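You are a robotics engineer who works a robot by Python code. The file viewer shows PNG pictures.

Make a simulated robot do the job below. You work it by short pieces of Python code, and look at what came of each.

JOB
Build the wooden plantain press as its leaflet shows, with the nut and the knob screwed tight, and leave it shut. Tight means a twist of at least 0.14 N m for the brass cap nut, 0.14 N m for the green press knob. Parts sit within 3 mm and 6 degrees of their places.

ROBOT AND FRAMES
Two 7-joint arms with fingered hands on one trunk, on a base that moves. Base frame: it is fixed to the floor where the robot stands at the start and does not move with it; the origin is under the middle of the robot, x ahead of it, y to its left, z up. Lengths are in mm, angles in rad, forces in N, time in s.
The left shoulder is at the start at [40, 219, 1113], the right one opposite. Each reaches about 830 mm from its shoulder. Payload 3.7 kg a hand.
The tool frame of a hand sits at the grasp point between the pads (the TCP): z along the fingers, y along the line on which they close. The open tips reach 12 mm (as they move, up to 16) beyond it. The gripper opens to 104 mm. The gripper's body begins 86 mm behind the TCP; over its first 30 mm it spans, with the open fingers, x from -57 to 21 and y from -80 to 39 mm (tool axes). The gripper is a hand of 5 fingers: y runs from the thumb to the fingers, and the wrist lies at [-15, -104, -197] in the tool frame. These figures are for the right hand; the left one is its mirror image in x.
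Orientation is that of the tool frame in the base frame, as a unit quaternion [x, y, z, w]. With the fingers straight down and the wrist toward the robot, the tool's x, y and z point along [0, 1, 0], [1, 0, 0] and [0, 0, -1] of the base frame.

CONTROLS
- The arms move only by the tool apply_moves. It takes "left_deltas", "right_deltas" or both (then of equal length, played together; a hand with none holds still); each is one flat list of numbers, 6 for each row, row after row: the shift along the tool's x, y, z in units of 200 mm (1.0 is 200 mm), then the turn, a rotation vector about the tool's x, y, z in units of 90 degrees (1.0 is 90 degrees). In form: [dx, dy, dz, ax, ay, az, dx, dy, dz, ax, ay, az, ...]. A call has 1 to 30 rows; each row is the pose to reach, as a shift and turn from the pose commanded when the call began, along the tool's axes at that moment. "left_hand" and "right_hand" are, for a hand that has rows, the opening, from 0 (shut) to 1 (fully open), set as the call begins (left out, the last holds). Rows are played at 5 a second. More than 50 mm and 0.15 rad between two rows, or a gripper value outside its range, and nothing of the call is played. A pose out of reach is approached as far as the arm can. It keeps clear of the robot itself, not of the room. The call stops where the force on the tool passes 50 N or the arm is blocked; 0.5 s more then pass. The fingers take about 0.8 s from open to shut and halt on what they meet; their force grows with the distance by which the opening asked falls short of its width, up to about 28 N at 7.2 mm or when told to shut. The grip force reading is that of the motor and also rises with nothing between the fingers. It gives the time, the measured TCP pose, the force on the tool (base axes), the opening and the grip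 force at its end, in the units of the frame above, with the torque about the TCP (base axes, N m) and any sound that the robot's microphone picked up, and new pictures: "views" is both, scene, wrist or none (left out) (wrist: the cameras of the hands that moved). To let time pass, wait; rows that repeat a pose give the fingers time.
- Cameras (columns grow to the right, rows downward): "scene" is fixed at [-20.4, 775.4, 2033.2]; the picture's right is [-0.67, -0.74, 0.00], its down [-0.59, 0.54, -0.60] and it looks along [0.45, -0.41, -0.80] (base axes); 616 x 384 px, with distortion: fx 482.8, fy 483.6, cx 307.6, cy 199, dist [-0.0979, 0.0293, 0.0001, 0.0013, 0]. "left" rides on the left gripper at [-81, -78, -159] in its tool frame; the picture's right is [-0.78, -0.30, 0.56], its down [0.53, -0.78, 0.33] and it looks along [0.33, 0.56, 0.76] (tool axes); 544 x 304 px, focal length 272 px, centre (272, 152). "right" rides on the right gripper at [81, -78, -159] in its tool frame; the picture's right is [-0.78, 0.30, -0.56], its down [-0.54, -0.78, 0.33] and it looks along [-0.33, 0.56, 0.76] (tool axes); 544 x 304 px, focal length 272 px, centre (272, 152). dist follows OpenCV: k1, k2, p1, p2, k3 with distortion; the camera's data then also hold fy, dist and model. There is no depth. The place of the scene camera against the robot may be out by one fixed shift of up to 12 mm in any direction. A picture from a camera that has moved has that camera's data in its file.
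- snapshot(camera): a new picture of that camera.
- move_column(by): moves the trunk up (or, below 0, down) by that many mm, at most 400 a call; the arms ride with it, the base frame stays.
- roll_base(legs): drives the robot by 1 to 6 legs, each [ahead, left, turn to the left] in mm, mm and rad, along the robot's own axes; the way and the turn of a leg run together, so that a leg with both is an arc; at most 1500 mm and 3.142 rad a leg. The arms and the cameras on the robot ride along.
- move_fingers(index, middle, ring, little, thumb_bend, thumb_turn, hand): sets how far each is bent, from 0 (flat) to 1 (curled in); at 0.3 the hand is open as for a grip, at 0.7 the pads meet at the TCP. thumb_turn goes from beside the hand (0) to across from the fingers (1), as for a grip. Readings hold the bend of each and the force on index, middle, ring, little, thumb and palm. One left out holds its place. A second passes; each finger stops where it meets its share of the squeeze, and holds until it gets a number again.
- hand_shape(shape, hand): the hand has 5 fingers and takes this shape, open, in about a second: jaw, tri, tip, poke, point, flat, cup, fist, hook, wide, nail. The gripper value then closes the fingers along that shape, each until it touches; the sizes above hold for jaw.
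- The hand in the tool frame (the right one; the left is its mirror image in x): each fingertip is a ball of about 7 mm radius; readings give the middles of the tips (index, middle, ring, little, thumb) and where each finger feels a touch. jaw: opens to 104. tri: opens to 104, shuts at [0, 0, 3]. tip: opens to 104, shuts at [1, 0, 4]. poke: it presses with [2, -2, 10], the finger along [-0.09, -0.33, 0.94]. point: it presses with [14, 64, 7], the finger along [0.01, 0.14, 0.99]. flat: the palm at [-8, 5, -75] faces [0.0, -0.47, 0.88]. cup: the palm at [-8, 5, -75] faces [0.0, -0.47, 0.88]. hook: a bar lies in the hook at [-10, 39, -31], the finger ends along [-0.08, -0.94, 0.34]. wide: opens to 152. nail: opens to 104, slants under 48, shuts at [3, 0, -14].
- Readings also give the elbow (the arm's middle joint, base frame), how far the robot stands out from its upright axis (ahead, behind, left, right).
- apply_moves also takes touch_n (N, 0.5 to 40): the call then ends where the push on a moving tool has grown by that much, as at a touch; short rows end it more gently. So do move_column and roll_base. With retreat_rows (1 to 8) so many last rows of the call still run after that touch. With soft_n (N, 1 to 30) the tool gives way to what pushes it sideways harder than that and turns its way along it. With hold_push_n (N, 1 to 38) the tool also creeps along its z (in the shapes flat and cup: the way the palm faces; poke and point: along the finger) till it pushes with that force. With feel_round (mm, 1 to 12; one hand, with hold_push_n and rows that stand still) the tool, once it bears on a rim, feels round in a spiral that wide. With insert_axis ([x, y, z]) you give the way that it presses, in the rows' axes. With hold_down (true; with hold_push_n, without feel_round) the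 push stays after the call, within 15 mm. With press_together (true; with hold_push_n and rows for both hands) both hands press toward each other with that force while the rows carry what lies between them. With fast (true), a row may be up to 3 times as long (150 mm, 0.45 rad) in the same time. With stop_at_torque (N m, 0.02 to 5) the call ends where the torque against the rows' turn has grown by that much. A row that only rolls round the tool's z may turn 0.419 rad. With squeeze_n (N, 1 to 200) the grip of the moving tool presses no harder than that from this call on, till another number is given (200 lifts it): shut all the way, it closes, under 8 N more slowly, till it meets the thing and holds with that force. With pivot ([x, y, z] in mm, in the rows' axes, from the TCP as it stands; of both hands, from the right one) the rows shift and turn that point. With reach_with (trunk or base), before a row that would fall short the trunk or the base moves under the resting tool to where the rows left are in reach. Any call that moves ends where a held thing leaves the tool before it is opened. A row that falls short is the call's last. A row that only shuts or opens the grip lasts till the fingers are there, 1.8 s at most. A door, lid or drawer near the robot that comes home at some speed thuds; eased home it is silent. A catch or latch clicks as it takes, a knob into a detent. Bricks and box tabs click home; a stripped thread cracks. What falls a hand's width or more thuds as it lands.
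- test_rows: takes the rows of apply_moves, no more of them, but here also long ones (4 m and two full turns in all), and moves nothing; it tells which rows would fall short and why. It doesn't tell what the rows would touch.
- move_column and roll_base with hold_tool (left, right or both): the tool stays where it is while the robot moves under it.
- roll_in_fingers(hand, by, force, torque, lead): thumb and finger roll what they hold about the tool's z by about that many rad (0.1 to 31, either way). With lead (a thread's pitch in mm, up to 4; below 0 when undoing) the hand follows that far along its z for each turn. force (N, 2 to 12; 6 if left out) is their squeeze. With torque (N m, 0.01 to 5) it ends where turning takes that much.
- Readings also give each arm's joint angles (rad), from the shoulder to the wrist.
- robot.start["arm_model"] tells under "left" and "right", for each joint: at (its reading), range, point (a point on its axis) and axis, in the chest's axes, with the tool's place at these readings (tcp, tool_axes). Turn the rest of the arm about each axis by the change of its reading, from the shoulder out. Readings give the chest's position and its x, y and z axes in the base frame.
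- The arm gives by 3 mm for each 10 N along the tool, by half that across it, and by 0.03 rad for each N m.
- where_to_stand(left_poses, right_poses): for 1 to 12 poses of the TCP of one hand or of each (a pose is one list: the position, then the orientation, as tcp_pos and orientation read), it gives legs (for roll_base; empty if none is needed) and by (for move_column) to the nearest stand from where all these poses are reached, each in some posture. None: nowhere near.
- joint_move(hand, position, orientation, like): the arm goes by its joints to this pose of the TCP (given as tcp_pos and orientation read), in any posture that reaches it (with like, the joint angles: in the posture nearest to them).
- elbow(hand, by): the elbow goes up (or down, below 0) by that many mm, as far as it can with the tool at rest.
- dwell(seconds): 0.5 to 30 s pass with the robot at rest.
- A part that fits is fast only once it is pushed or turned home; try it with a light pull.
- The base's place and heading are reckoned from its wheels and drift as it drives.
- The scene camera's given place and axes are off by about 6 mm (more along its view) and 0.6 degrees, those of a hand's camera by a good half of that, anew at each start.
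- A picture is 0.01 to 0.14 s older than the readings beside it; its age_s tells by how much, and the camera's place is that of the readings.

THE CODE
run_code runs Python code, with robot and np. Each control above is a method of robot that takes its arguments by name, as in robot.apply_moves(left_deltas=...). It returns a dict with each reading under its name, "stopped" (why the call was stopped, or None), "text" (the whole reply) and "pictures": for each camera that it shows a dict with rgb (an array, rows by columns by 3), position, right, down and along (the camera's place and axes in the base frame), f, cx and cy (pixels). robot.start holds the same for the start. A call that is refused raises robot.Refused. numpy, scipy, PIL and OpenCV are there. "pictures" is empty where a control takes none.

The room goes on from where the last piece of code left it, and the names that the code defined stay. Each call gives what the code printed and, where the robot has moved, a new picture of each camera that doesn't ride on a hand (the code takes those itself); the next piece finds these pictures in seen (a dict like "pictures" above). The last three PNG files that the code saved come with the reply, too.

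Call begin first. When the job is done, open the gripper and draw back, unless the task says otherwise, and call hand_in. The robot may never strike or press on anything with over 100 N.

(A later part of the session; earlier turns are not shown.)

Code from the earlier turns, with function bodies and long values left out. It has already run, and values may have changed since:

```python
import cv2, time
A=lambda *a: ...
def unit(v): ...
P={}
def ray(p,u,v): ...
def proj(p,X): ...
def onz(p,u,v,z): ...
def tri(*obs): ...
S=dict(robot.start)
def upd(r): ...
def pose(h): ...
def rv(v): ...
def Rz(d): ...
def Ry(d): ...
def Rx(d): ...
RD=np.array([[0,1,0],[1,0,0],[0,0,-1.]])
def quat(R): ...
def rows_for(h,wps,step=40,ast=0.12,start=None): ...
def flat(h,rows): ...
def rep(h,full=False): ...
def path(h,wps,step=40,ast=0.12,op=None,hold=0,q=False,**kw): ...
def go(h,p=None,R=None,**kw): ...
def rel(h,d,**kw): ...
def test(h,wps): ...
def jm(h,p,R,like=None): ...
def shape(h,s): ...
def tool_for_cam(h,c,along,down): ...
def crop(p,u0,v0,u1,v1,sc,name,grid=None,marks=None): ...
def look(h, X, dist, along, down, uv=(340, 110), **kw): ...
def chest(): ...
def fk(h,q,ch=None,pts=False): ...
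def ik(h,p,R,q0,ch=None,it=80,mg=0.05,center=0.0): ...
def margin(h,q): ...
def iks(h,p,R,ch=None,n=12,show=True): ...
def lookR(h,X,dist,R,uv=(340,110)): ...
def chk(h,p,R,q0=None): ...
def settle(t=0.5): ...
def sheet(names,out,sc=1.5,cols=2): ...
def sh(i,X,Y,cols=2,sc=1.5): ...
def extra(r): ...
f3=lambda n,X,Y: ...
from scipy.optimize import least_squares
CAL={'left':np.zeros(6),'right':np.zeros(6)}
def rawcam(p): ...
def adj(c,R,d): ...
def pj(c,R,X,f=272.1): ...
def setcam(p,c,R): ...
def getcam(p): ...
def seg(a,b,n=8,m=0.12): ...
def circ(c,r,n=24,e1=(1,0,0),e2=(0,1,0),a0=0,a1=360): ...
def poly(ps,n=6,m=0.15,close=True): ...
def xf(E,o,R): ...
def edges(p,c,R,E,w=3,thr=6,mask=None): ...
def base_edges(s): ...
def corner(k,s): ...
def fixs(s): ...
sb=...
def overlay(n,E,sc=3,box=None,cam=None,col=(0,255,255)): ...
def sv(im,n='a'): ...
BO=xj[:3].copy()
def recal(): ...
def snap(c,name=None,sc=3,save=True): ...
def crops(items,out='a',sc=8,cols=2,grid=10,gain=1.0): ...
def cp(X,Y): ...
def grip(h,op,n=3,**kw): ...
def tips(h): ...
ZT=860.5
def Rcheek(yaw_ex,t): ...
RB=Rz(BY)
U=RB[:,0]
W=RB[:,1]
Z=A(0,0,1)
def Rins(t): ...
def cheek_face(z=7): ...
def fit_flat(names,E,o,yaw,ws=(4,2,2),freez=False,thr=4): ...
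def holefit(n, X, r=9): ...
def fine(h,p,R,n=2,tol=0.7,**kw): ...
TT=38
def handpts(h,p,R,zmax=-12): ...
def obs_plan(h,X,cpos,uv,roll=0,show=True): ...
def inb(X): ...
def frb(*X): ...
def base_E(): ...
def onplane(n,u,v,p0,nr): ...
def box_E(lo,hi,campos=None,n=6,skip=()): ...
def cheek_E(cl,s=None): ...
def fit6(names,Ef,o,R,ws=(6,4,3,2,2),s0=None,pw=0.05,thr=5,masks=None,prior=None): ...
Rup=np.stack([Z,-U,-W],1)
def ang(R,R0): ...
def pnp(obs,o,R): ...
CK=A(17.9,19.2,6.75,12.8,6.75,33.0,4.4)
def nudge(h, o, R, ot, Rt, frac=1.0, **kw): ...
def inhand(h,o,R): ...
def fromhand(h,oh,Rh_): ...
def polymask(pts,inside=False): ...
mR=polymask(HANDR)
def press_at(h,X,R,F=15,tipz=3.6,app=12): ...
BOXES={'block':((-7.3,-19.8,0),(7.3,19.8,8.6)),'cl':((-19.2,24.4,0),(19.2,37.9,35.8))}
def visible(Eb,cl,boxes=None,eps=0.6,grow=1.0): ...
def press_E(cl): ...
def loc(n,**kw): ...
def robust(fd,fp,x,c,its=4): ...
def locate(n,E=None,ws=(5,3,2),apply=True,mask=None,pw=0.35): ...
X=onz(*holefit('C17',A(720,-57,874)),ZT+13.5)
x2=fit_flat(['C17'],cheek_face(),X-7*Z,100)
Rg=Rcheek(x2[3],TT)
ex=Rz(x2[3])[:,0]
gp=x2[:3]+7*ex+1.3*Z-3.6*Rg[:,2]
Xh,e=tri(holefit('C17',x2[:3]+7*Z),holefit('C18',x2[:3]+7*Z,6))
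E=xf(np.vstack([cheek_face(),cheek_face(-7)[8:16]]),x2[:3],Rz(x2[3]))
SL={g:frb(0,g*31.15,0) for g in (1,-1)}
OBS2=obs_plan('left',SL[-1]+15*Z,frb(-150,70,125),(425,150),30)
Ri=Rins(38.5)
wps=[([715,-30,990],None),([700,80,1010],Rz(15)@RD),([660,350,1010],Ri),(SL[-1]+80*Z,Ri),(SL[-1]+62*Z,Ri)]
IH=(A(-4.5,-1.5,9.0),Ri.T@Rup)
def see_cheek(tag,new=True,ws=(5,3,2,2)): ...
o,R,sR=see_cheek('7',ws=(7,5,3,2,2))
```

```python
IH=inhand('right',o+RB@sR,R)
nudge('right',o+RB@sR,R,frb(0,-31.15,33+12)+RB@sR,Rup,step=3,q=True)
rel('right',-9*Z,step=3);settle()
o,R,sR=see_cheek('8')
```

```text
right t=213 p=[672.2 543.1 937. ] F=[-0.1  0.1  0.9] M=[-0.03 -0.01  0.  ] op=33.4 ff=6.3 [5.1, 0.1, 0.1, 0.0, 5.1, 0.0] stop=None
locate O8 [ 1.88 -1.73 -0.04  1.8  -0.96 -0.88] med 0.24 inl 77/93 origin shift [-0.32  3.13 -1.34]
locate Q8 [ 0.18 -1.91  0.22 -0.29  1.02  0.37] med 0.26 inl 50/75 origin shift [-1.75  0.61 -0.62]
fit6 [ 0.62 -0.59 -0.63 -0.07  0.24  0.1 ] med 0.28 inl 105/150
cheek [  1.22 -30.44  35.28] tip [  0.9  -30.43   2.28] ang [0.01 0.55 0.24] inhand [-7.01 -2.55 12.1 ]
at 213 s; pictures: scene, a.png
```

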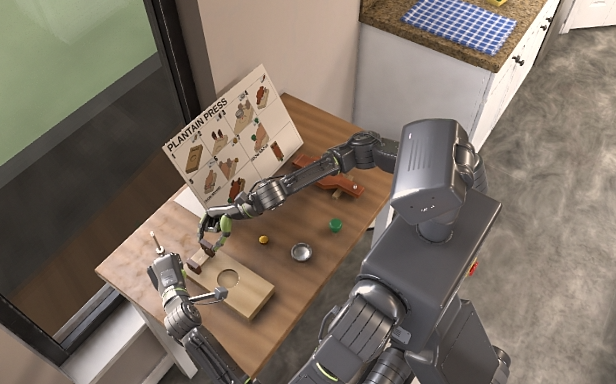

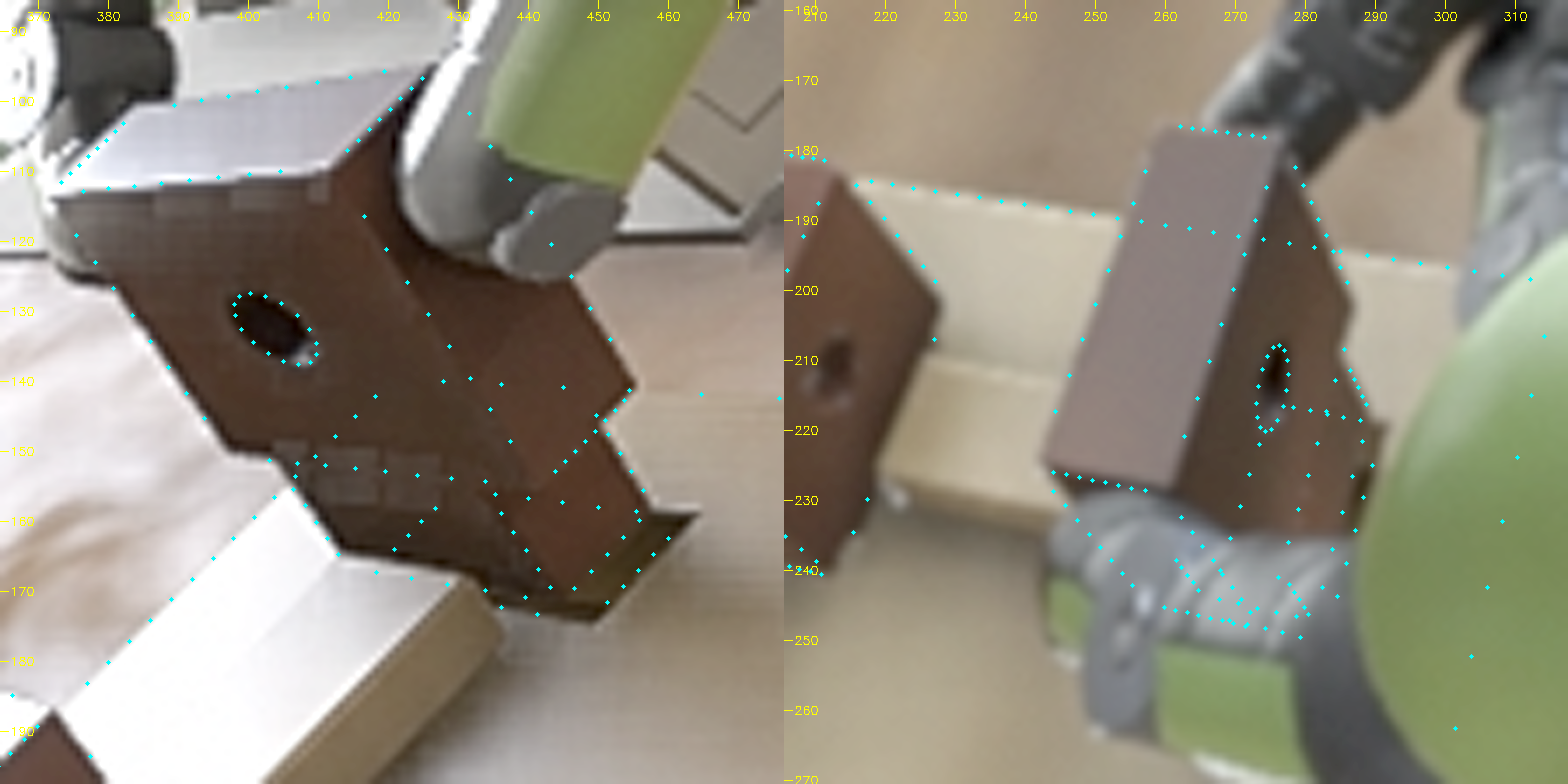

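```python
IH=inhand('right',o+RB@sR,R)
rel('right',-0.9*U-0.7*W,q=True,hold=1)
rel('right',-9*Z,step=1.0,touch_n=2.5);settle()
o,R,sR=see_cheek('9')
```

```text
right t=216 p=[671.8 542.7 926.6] F=[-0.3 -0.8 -0.1] M=[-0.03  0.02 -0.02] op=33.5 ff=6.2 [5.1, 0.0, 0.0, 0.1, 5.4, 0.0] stop=None
locate O9 [ 1.83 -1.73  0.01  1.87 -0.84 -0.71] med 0.23 inl 71/84 origin shift [-0.34  3.14 -1.33]
locate Q9 [-0.3  -2.19  0.01 -0.23  0.73 -0.17] med 0.20 inl 54/81 origin shift [-1.68  0.1  -1.1 ]
fit6 [ 0.02 -1.53  0.4  -0.02  0.18 -0.06] med 0.30 inl 97/147
cheek [  0.25 -31.71  25.56] tip [ -0.26 -31.68  -7.43] ang [0.05 0.89 0.12] inhand [-7.65 -2.89 10.69]
at 216 s; pictures: scene, a.png
```

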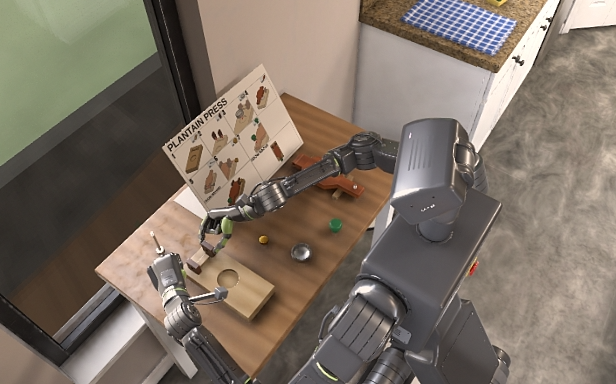

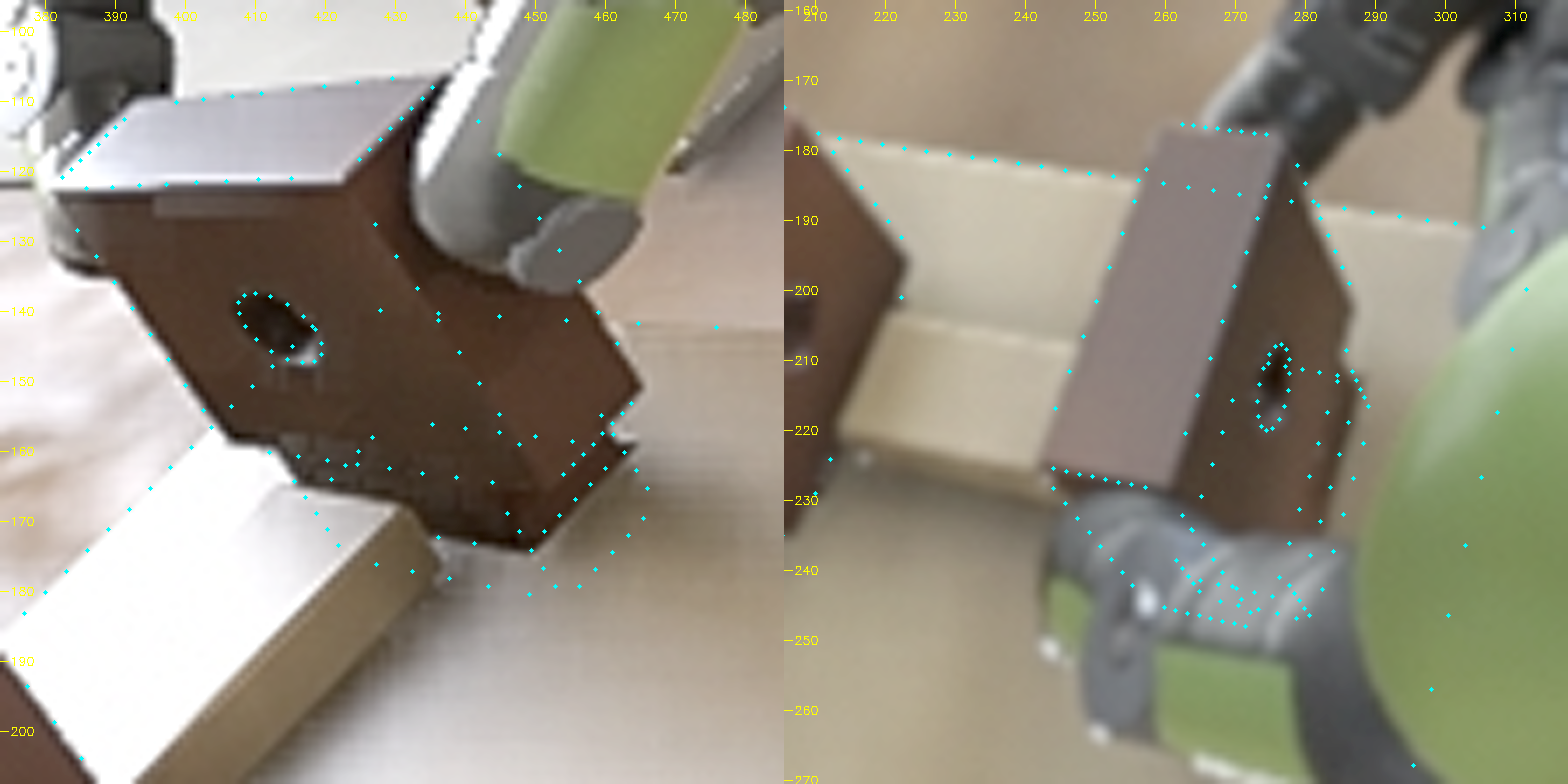

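```python
rel('right',-11*Z,step=1.0,touch_n=4);settle()
snap('left','O10',save=False)
grip('right',0.55,n=4)
rel('right',40*Z-10*W,step=10)
grip('right',0.0,n=4,squeeze_n=8)
snap('left','O11',save=False)
Rp=Rins(68);p=frb(1,-31.15,36.5)+7*Z-3.6*Rp[:,2]
go('right',p+12*Z,Rp,step=15,q=True);fine('right',p+12*Z,Rp,n=1)
go('right',pose('right')[0]-16*Z,step=2,touch_n=2.5)
snap('left','O12',save=False);print(inb(tips('right')[[0,4]]))
crops([(n,425,130,56,66) for n in ('O10','O11','O12')],sc=5,gain=1.4,cols=3)
```

```text
>> heard: snap
   >> stopped in row 11 (right hand): the force on the tool changed by as much as was asked; the commanded pose now lies on the row's line, as far along as the tool got
right t=219 p=[671.5 543.5 918. ] F=[-1.3 -1.7  3.2] M=[0.03 0.03 0.  ] op=33.8 ff=14.2 [12.3, 0.0, 0.0, 0.0, 13.5, 0.0] stop=stopped in row 11 (right hand): the force on the tool changed by as much as was asked; the commanded pose now lies on the row's line, as far along as the tool got
right t=223 p=[673.4 532.4 958.6] F=[0.7 0.3 0.5] M=[-0.01  0.02  0.01] op=57.2 ff=0.0 [0.0, 0.0, 0.0, 0.1, 0.1, 0.0] stop=None
right t=228 p=[671.6 546.2 950.1] F=[0.  0.  0.6] M=[-0.05 -0.02  0.02] op=0.1 ff=8.3 [0.0, 0.0, 0.0, 0.0, 0.0, 0.0] stop=None
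   >> stopped in row 7 (right hand): the force on the tool changed by as much as was asked; the commanded pose now lies on the row's line, as far along as the tool got
right t=230 p=[669.9 544.8 938. ] F=[ 0.1 -1.2  2.3] M=[-0.03  0.02  0.05] op=0.1 ff=8.2 [0.1, 0.1, 0.0, 0.1, 0.0, 0.0] stop=stopped in row 7 (right hand): the force on the tool changed by as much as was asked; the commanded pose now lies on the row's line, as far along as the tool got
[[  4.69 -28.23  46.58]
 [ -5.41 -31.58  45.84]]
at 230 s; pictures: scene, a.png
```

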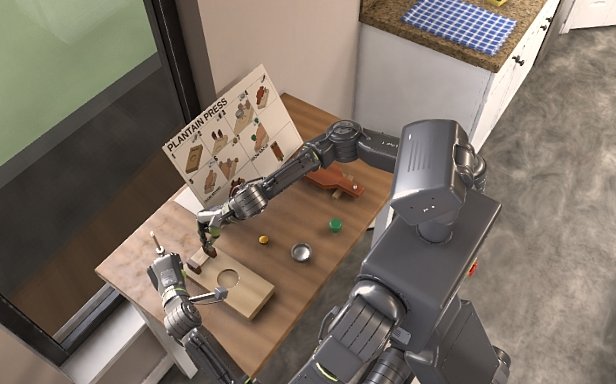

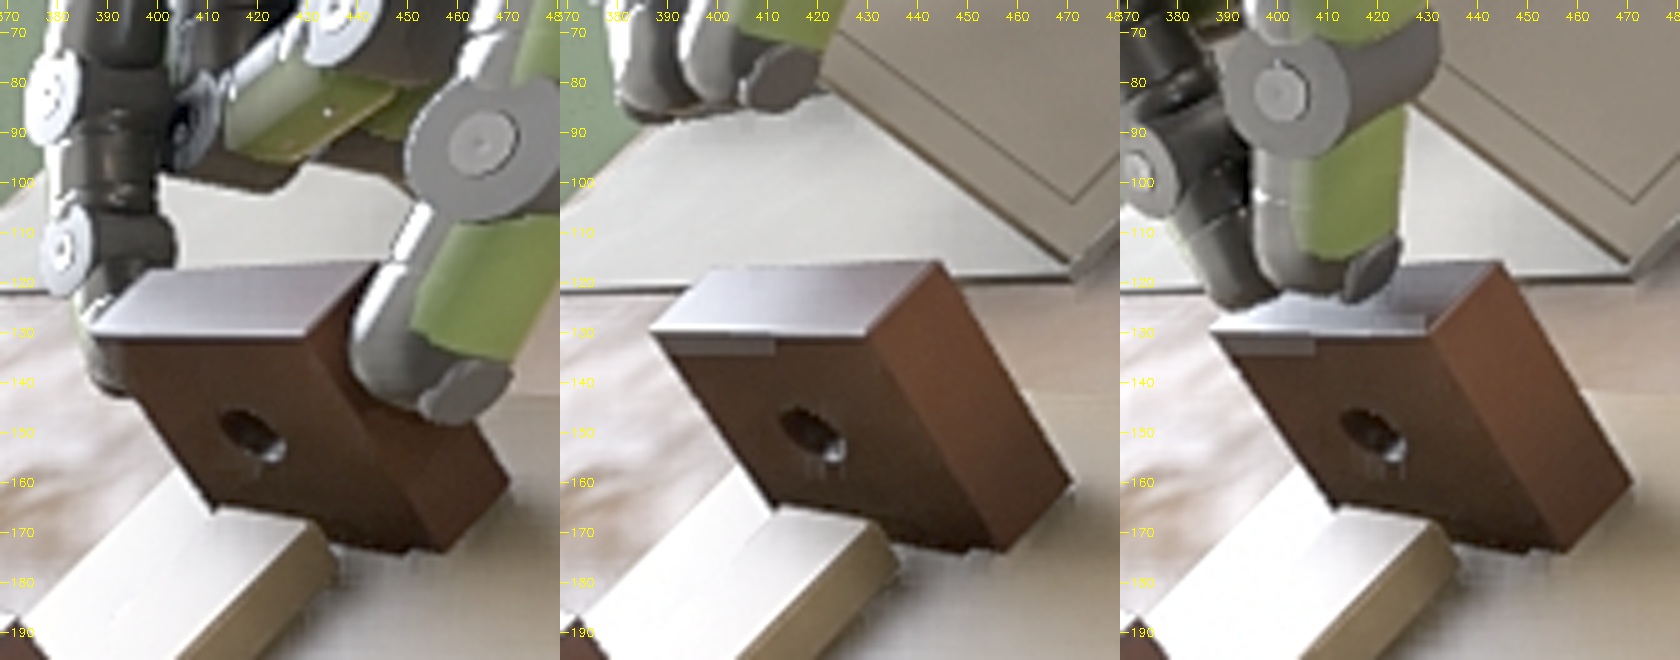

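```python
go('right',pose('right')[0]-7*Z,step=1,touch_n=12)
rel('right',50*Z,step=12)
BOXES['cr']=((-19.2,-37.8,0.7),(19.2,-24.3,36.5))
snap('left','O13',save=False);loc('O13')
print(onz(*f3('L3',1182,528),ZT+15),onz(*f3('L3',1540,275),ZT+38))
CUP=A(510,350,870)
R=Rz(40)@RD
p=lookR('right',A(560,370,870),260,R,(170,130));chk('right',p,R)
path('right',[([640,450,1010],Rz(30)@RD),(p,R)],op=0.8);settle();snap('right','U1')
sv(overlay('O13',xf(press_E(inb(getcam('O13')[0])),BO,RB),6,(300,80,544,290)),'a')
```

```text
right t=232 p=[670.2 545.8 938.8] F=[-0.5 -1.7 10.3] M=[-0.04  0.04  0.02] op=0.1 ff=7.5 [0.0, 0.0, 0.1, 0.0, 19.7, 0.0] stop=None
right t=233 p=[670.8 544.6 983. ] F=[-0.2  0.7 -0.1] M=[ 0.    0.01 -0.01] op=0.1 ff=7.9 [0.1, 0.1, 0.1, 0.0, 0.1, 0.0] stop=None
locate O13 [ 3.   -2.02  0.84  0.79 -2.25 -0.99] med 0.29 inl 103/144 origin shift [-1.33  3.35 -0.62]
[505.02 349.8  875.5 ] [499.04 226.37 898.5 ]
  chk [578. 278. 940.] e 0.000 q [ 1.21  0.79 -1.39  2.31  0.79 -1.33  1.03] m 0.20 elb [ 525.  -92. 1110.] wr [ 508.  199. 1138.]
right t=236 p=[580.6 277.3 939.6] F=[0.3 0.  0.9] M=[0.03 0.   0.01] op=86.5 ff=0.0 [0.1, 0.1, 0.0, 0.0, 0.0, 0.1] stop=None
at 236 s; pictures: scene, U1.png, a.png
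```

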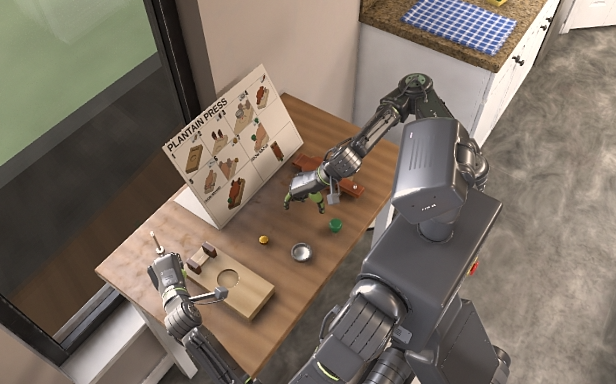

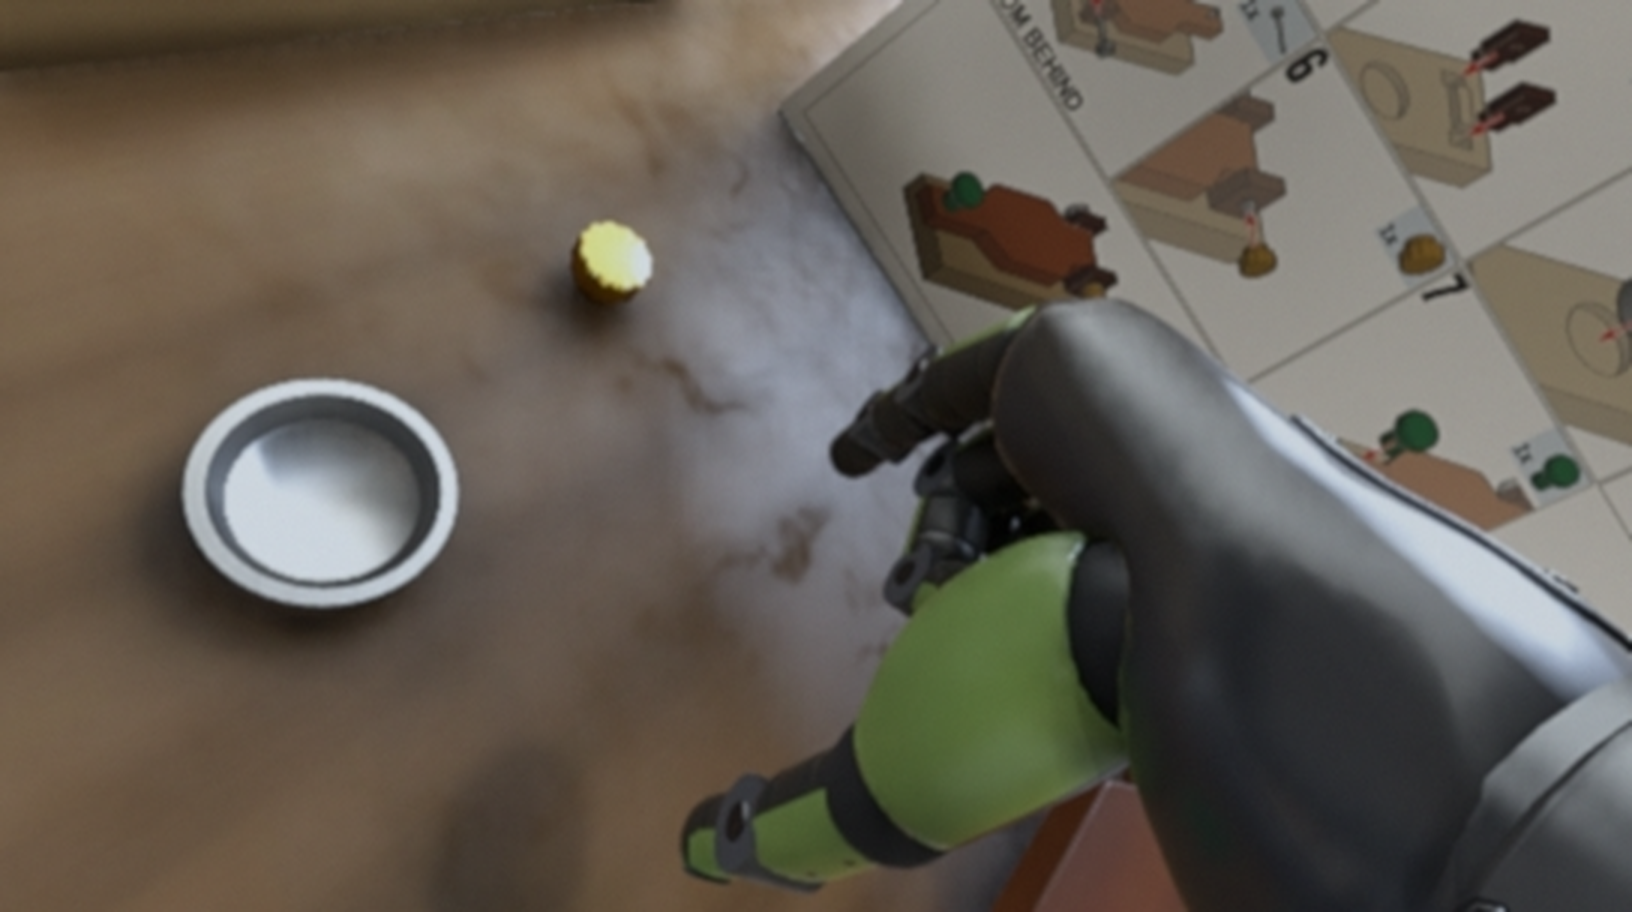

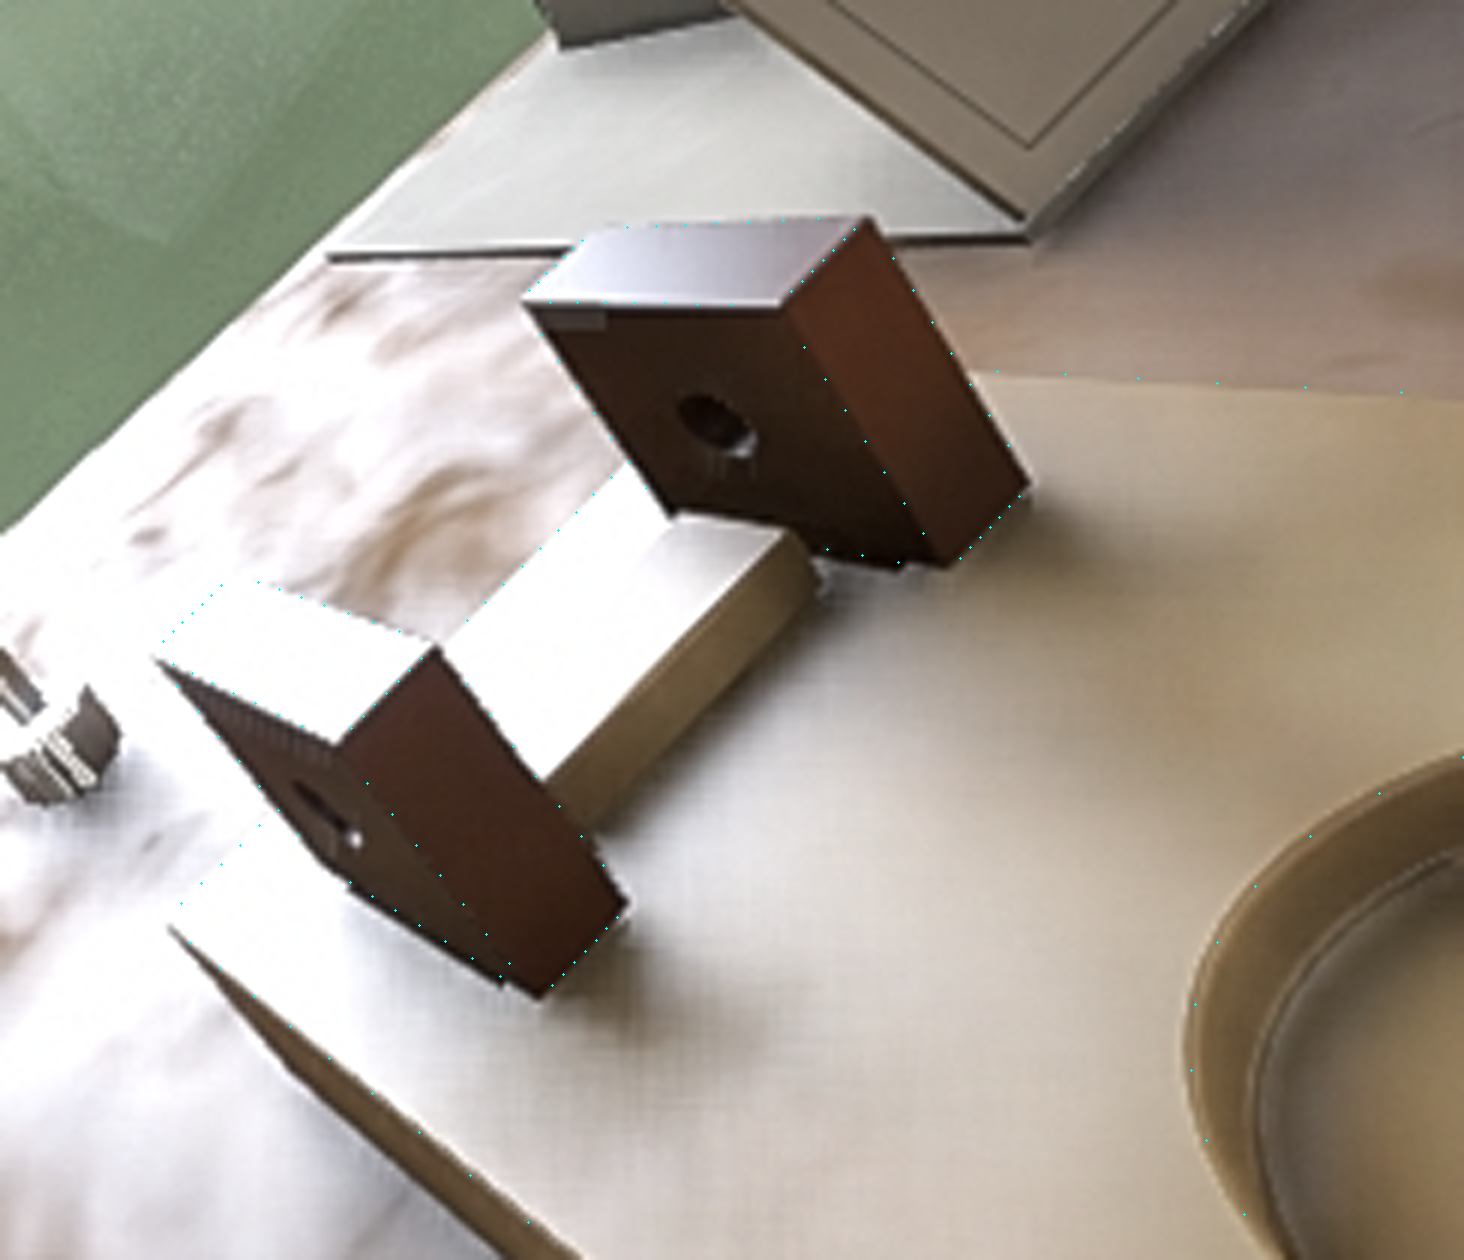

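```python
R=Rz(50)@Rx(25)@Ry(10)@RD
p=lookR('right',A(550,370,870),260,R,(170,110));chk('right',p,R);print(handpts('right',p,R,10)[:,2].min())
go('right',p+A(0,0,12),R);settle();snap('right','U2',save=False)
R=Rz(20)@Rx(-10)@RD
p=lookR('right',A(540,360,870),270,R,(170,130));chk('right',p,R)
go('right',p+A(30,0,0),R);settle();snap('right','U3',save=False)
sheet(['U1','U2','U3'],'a')
```

```text
chk [607. 262. 896.] e 0.000 q [ 1.    0.84 -1.18  1.83  1.5  -1.05  0.28] m 0.68 elb [ 498. -113. 1078.] wr [ 642.  143. 1083.]
870.0423474084859
right t=238 p=[605.7 263.5 908.4] F=[-0.6  0.8  0.8] M=[-0.01 -0.02  0.01] op=86.5 ff=0.1 [0.1, 0.0, 0.0, 0.0, 0.0, 0.0] stop=None
  chk [516. 280. 962.] e 0.000 q [ 1.66  0.39 -1.8   2.44  0.92 -1.75  1.85] m 0.07 elb [ 577.   27. 1216.] wr [ 411.  262. 1159.]
right t=240 p=[545.9 280.5 961.6] F=[ 0.  -0.6 -0.6] M=[0.01 0.01 0.03] op=86.5 ff=0.0 [0.0, 0.0, 0.0, 0.1, 0.0, 0.0] stop=None
at 241 s; pictures: scene, a.png
```

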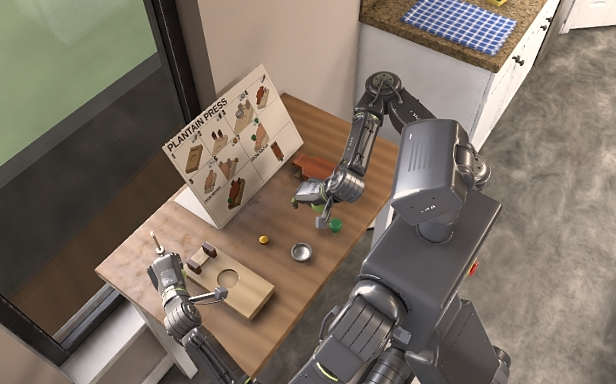

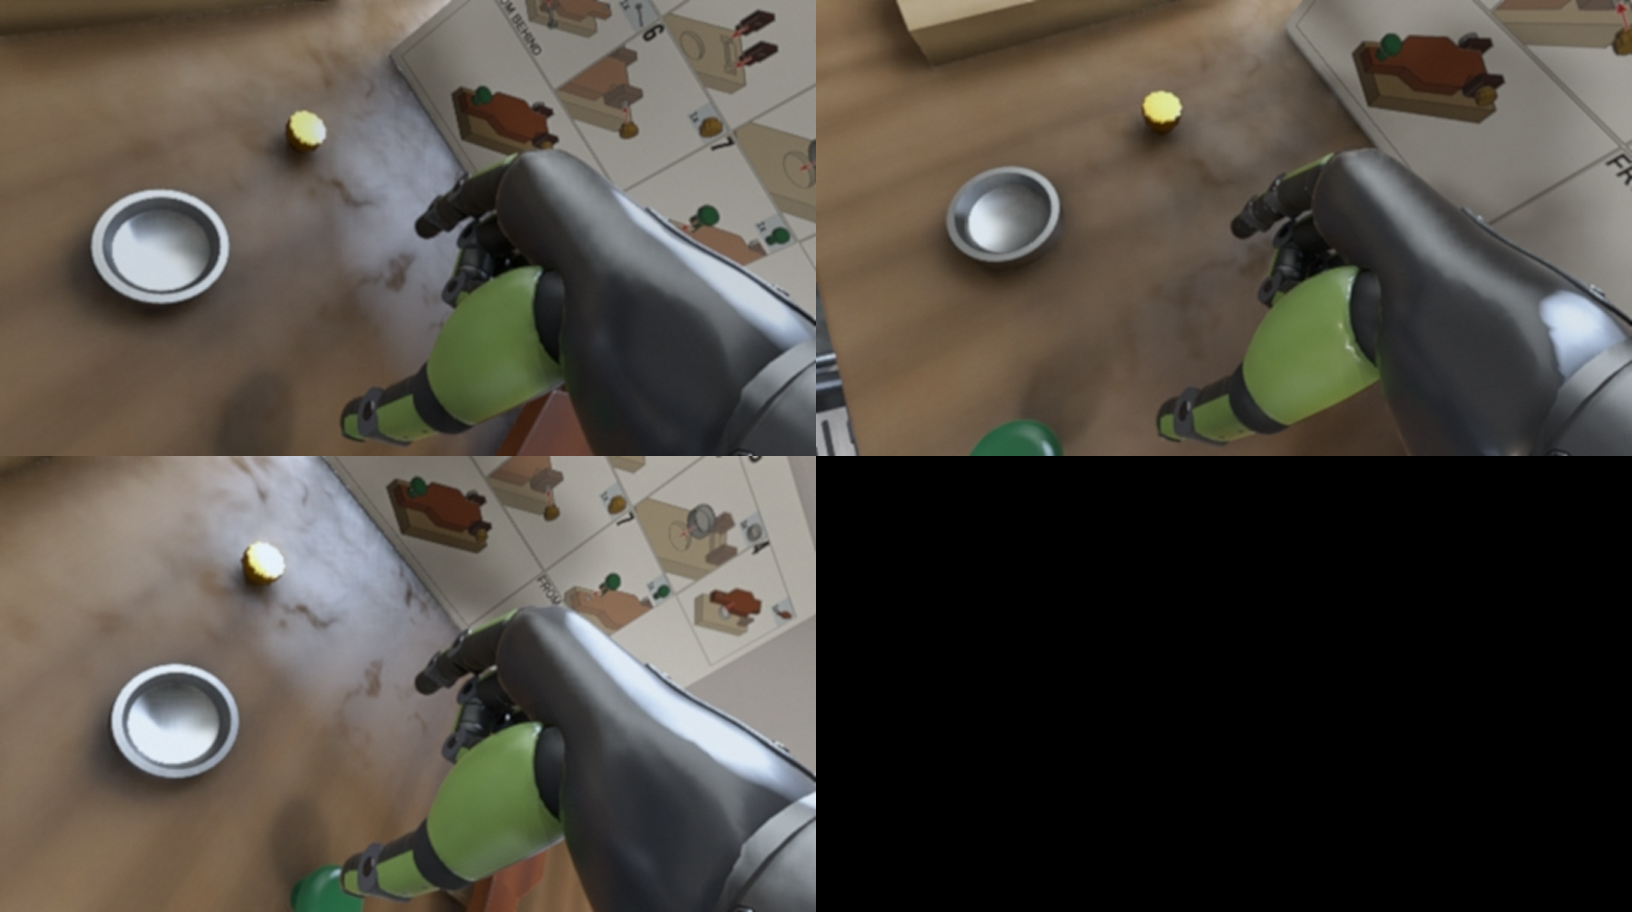

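```python
Xc,e=tri(('U1',)+sh(0,160,246),('U2',)+sh(1,1003,215),('U3',)+sh(2,175,720));print('cup',Xc,e)
Xn,e=tri(('U1',)+sh(0,307,129),('U2',)+sh(1,1162,106),('U3',)+sh(2,264,560));print('nut',Xn,e)
def fitgen(names,Ef,x,ws=(4,3,2),thr=6,pri=0.02,masks=None):
    x=A(x).copy();x0=x.copy()
    for w in ws:
        Ms=[edges(P[n],*getcam(n),Ef(x,n),w,thr,mask=None if masks is None else masks.get(n)) for n in names]
        x,r=robust(lambda y:np.concatenate([((pj(*getcam(n),Ef(y,n)[:,:3])-q)*nn).sum(1)[ok] for n,(q,nn,ok) in zip(names,Ms)]),lambda y:(y-x0)*pri,x,0.25*w)
    print('fitgen',x,'med %.2f inl %d/%d'%(np.median(np.abs(r)),(np.abs(r)<0.6).sum(),len(r)));return x
cupE=lambda x,n=None:np.vstack([circ(x[:3],x[3],36),circ(x[:3],x[4],36)])
xc=fitgen(['U1','U2','U3'],cupE,np.r_[Xc,28.8,23.8],ws=(3,2,2))
xn=fitgen(['U1','U2','U3'],lambda x,n:circ(x[:3],x[3],24),np.r_[Xn,11.5],ws=(3,2,2))
crops([('U1',107,164,52,44,cupE(xc)),('U2',125,145,52,44,np.vstack([cupE(xc),circ([xc[0],xc[1],ZT],xc[3],24)])),('U3',117,176,52,44,cupE(xc)),('U2',230,75,52,44,np.vstack([circ(xn[:3],xn[3],24),circ([xn[0],xn[1],ZT],xn[3]*.7,24)]))],sc=7)
# recess depth
xr=fitgen(['O13','B4','B6','B3'],lambda x,n:xf(circ((sb[6],0,x[0]),sb[7],40),BO,RB)[visible(circ((sb[6],0,x[0]),sb[7],40),inb(getcam(n)[0]),[])&((circ((0,0,0),1,40)[:,:3]@unit((inb(getcam(n)[0])-A(sb[6],0,0))*A(1,1,0)))<-0.5)],[-9.0],ws=(3,2))
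```

```text
cup [508.8  352.06 870.08] [0.46 0.45 0.4 ]
nut [613.63 405.49 873.59] [0.1  0.66 0.57]
fitgen [508.97 352.34 868.86  28.    22.42] med 0.61 inl 69/140
fitgen [613.69 404.89 875.27  12.32] med 0.29 inl 58/72
fitgen [-7.84] med 1.56 inl 4/22
at 241 s; pictures: a.png
```

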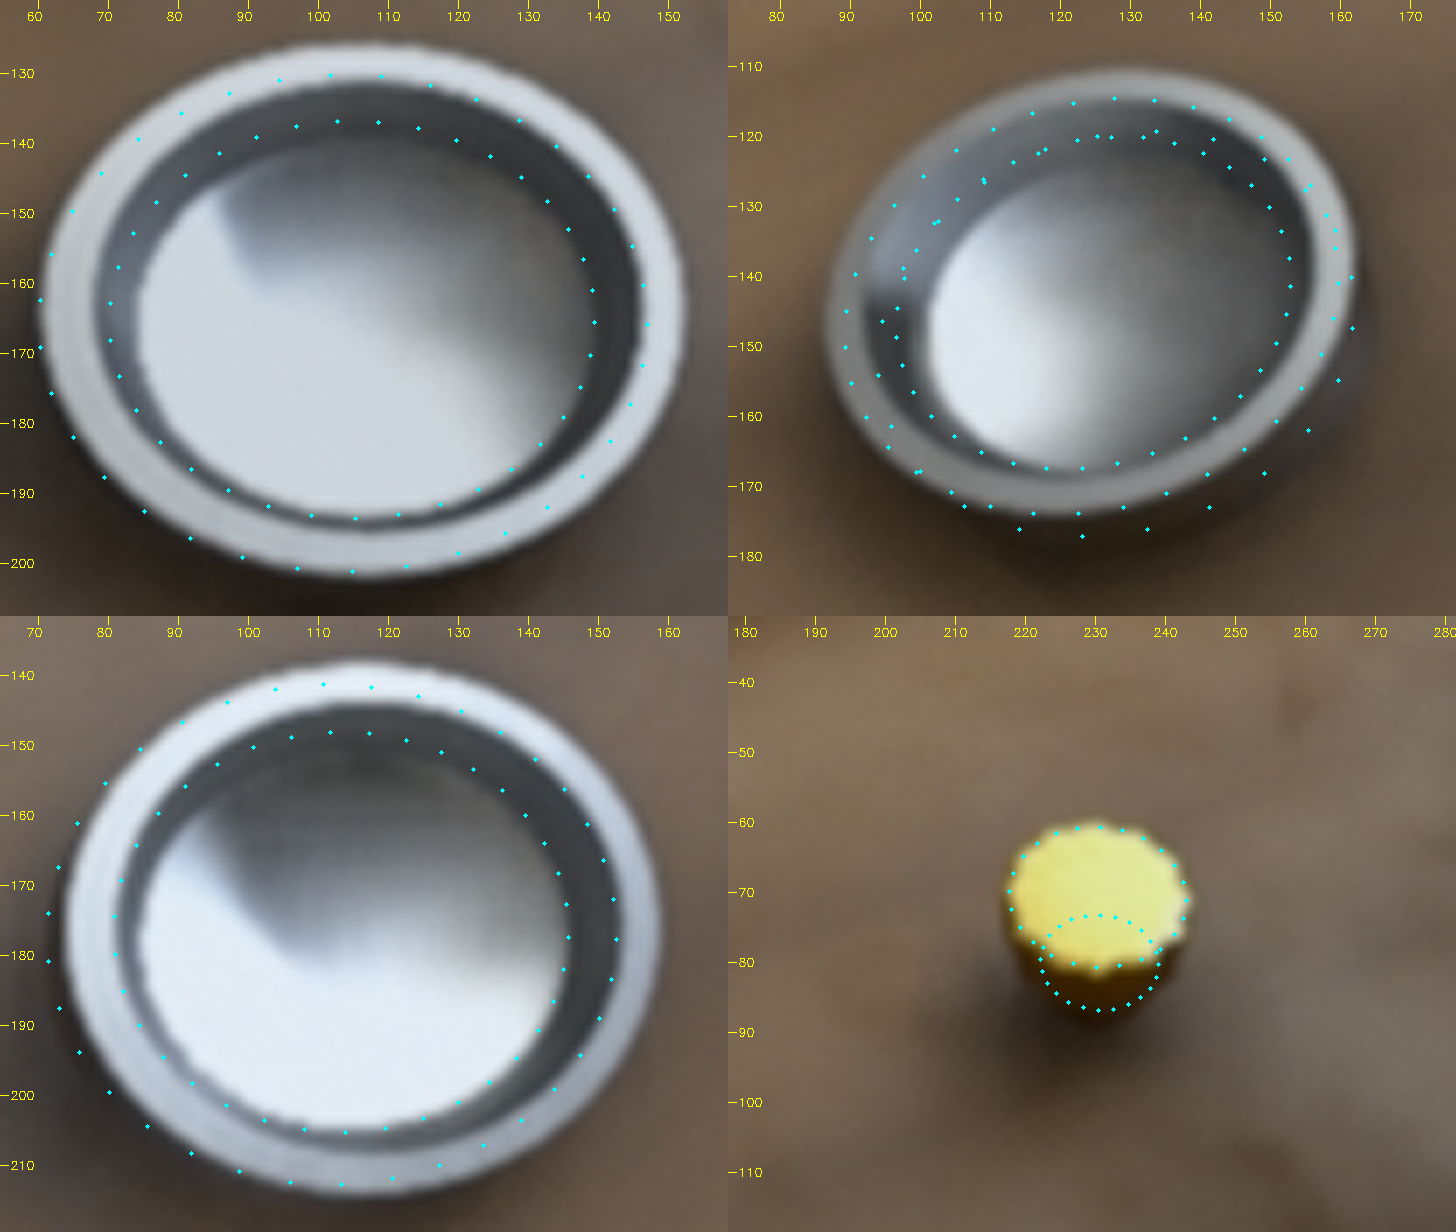

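```python
pts=[cp(*q) for q in [(40,310),(686,312),(362,42),(362,577),(825,320),(1357,262),(1128,68),(1055,516),(64,935),(661,925),(362,660),(362,1196)]]
def f(x): return [np.linalg.norm((onz(*q,x[2])-x[:3])[:2])-x[3] for q in pts]
r=least_squares(f,np.r_[Xc,29]);print(r.x,A(r.fun))
xc=fitgen(['U1','U2','U3'],cupE,np.r_[r.x,r.x[3]-4.3],ws=(2,2,2))
crops([('U1',107,164,52,44,cupE(xc)),('U2',125,145,52,44,np.vstack([cupE(xc),circ([xc[0],xc[1],ZT],xc[3],24)])),('U3',117,176,52,44,cupE(xc)),('O13',492,255,52,44,xf(np.vstack([circ((sb[6],0,z),sb[7],60) for z in (0,-8,-10)]),BO,RB))],sc=7)
```

```text
[510.62 351.42 874.3   29.56] [ 0.05 -0.3   0.52 -0.15 -0.2   0.22  0.11  0.02 -0.36 -0.08 -0.33  0.5 ]
fitgen [510.4  351.38 874.48  29.17  25.06] med 0.25 inl 182/207
at 241 s; pictures: a.png
```

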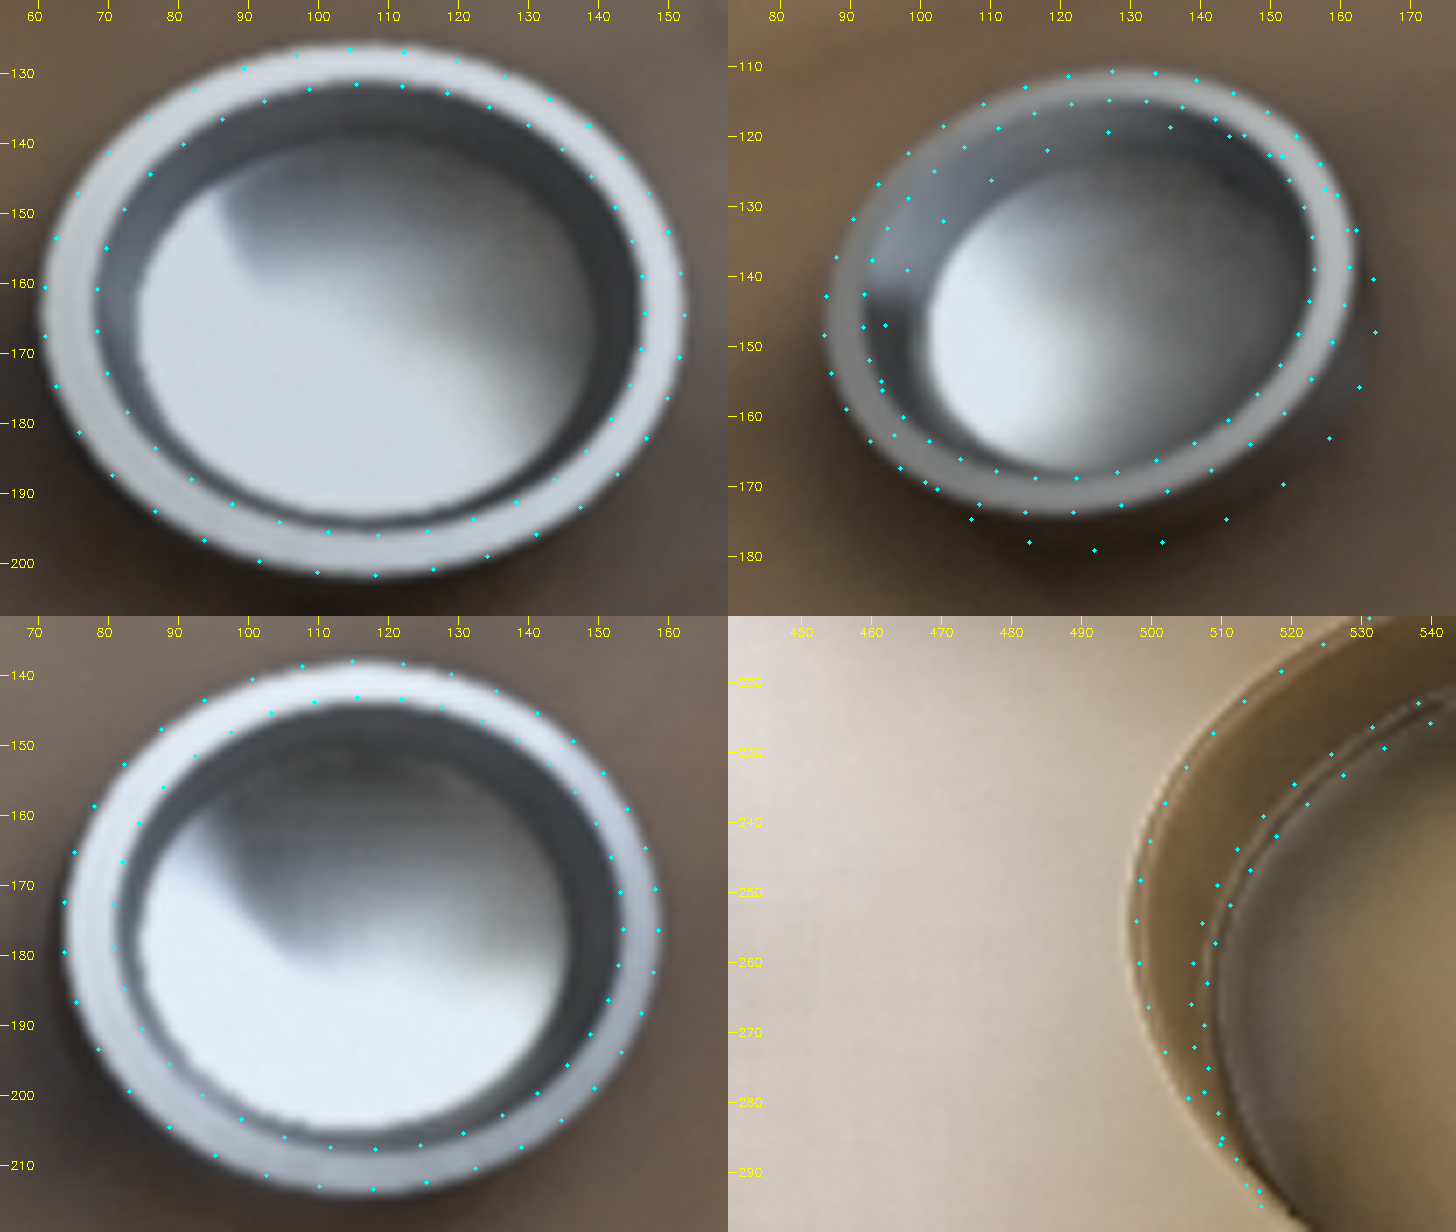

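```python
Rc_=Rz(60)@RD
gp=A(xc[0],xc[1],ZT+11+3.6)
chk('right',gp,Rc_);chk('right',frb(sb[6],0,20),Rc_)
shape('right','tri')
go('right',gp+45*Z,Rc_,op=0.76);fine('right',gp+25*Z,Rc_,n=2);snap('right','U4',save=False)
xc2=fitgen(['U4'],lambda x,n:cupE(np.r_[x[:2],xc[2:]]),xc[:2],ws=(3,2,2),masks={'U4':mR})
print(S['right_fingertips'])
sv(overlay('U4',cupE(np.r_[xc2,xc[2:]])),'U4')
```

```text
chk [510. 351. 875.] e 0.000 q [ 1.01  0.57 -1.46  2.24  0.61 -1.24  0.82] m 0.28 elb [ 526.  -34. 1045.] wr [ 471.  253. 1072.]
  chk [574. 557. 909.] e 0.000 q [ 1.23 -0.05 -1.45  1.45  0.81 -1.14  0.7 ] m 0.35 elb [ 546.  166. 1088.] wr [ 534.  459. 1107.]
right t=244 p=[510.2 349.8 920.2] F=[ 0.3  0.2 -0.4] M=[-0.04  0.01  0.02] op=80.1 ff=0.0 [0.1, 0.0, 0.0, 0.0, 0.1, 0.0] stop=None
right t=245 p=[509.8 349.8 899.2] F=[ 0.2  0.  -0.3] M=[-0.01  0.04  0.  ] op=80.1 ff=0.0 [0.0, 0.0, 0.0, 0.0, 0.0, 0.0] stop=None
fitgen [509.35 352.33] med 0.63 inl 16/35
[[9.0, 45.2, 3.5], [-9.0, 45.6, 4.3], [-24.6, -6.7, -54.8], [-36.9, -7.8, -62.6], [0.0, -48.1, 3.3]]
at 245 s; pictures: scene, U4.png
```

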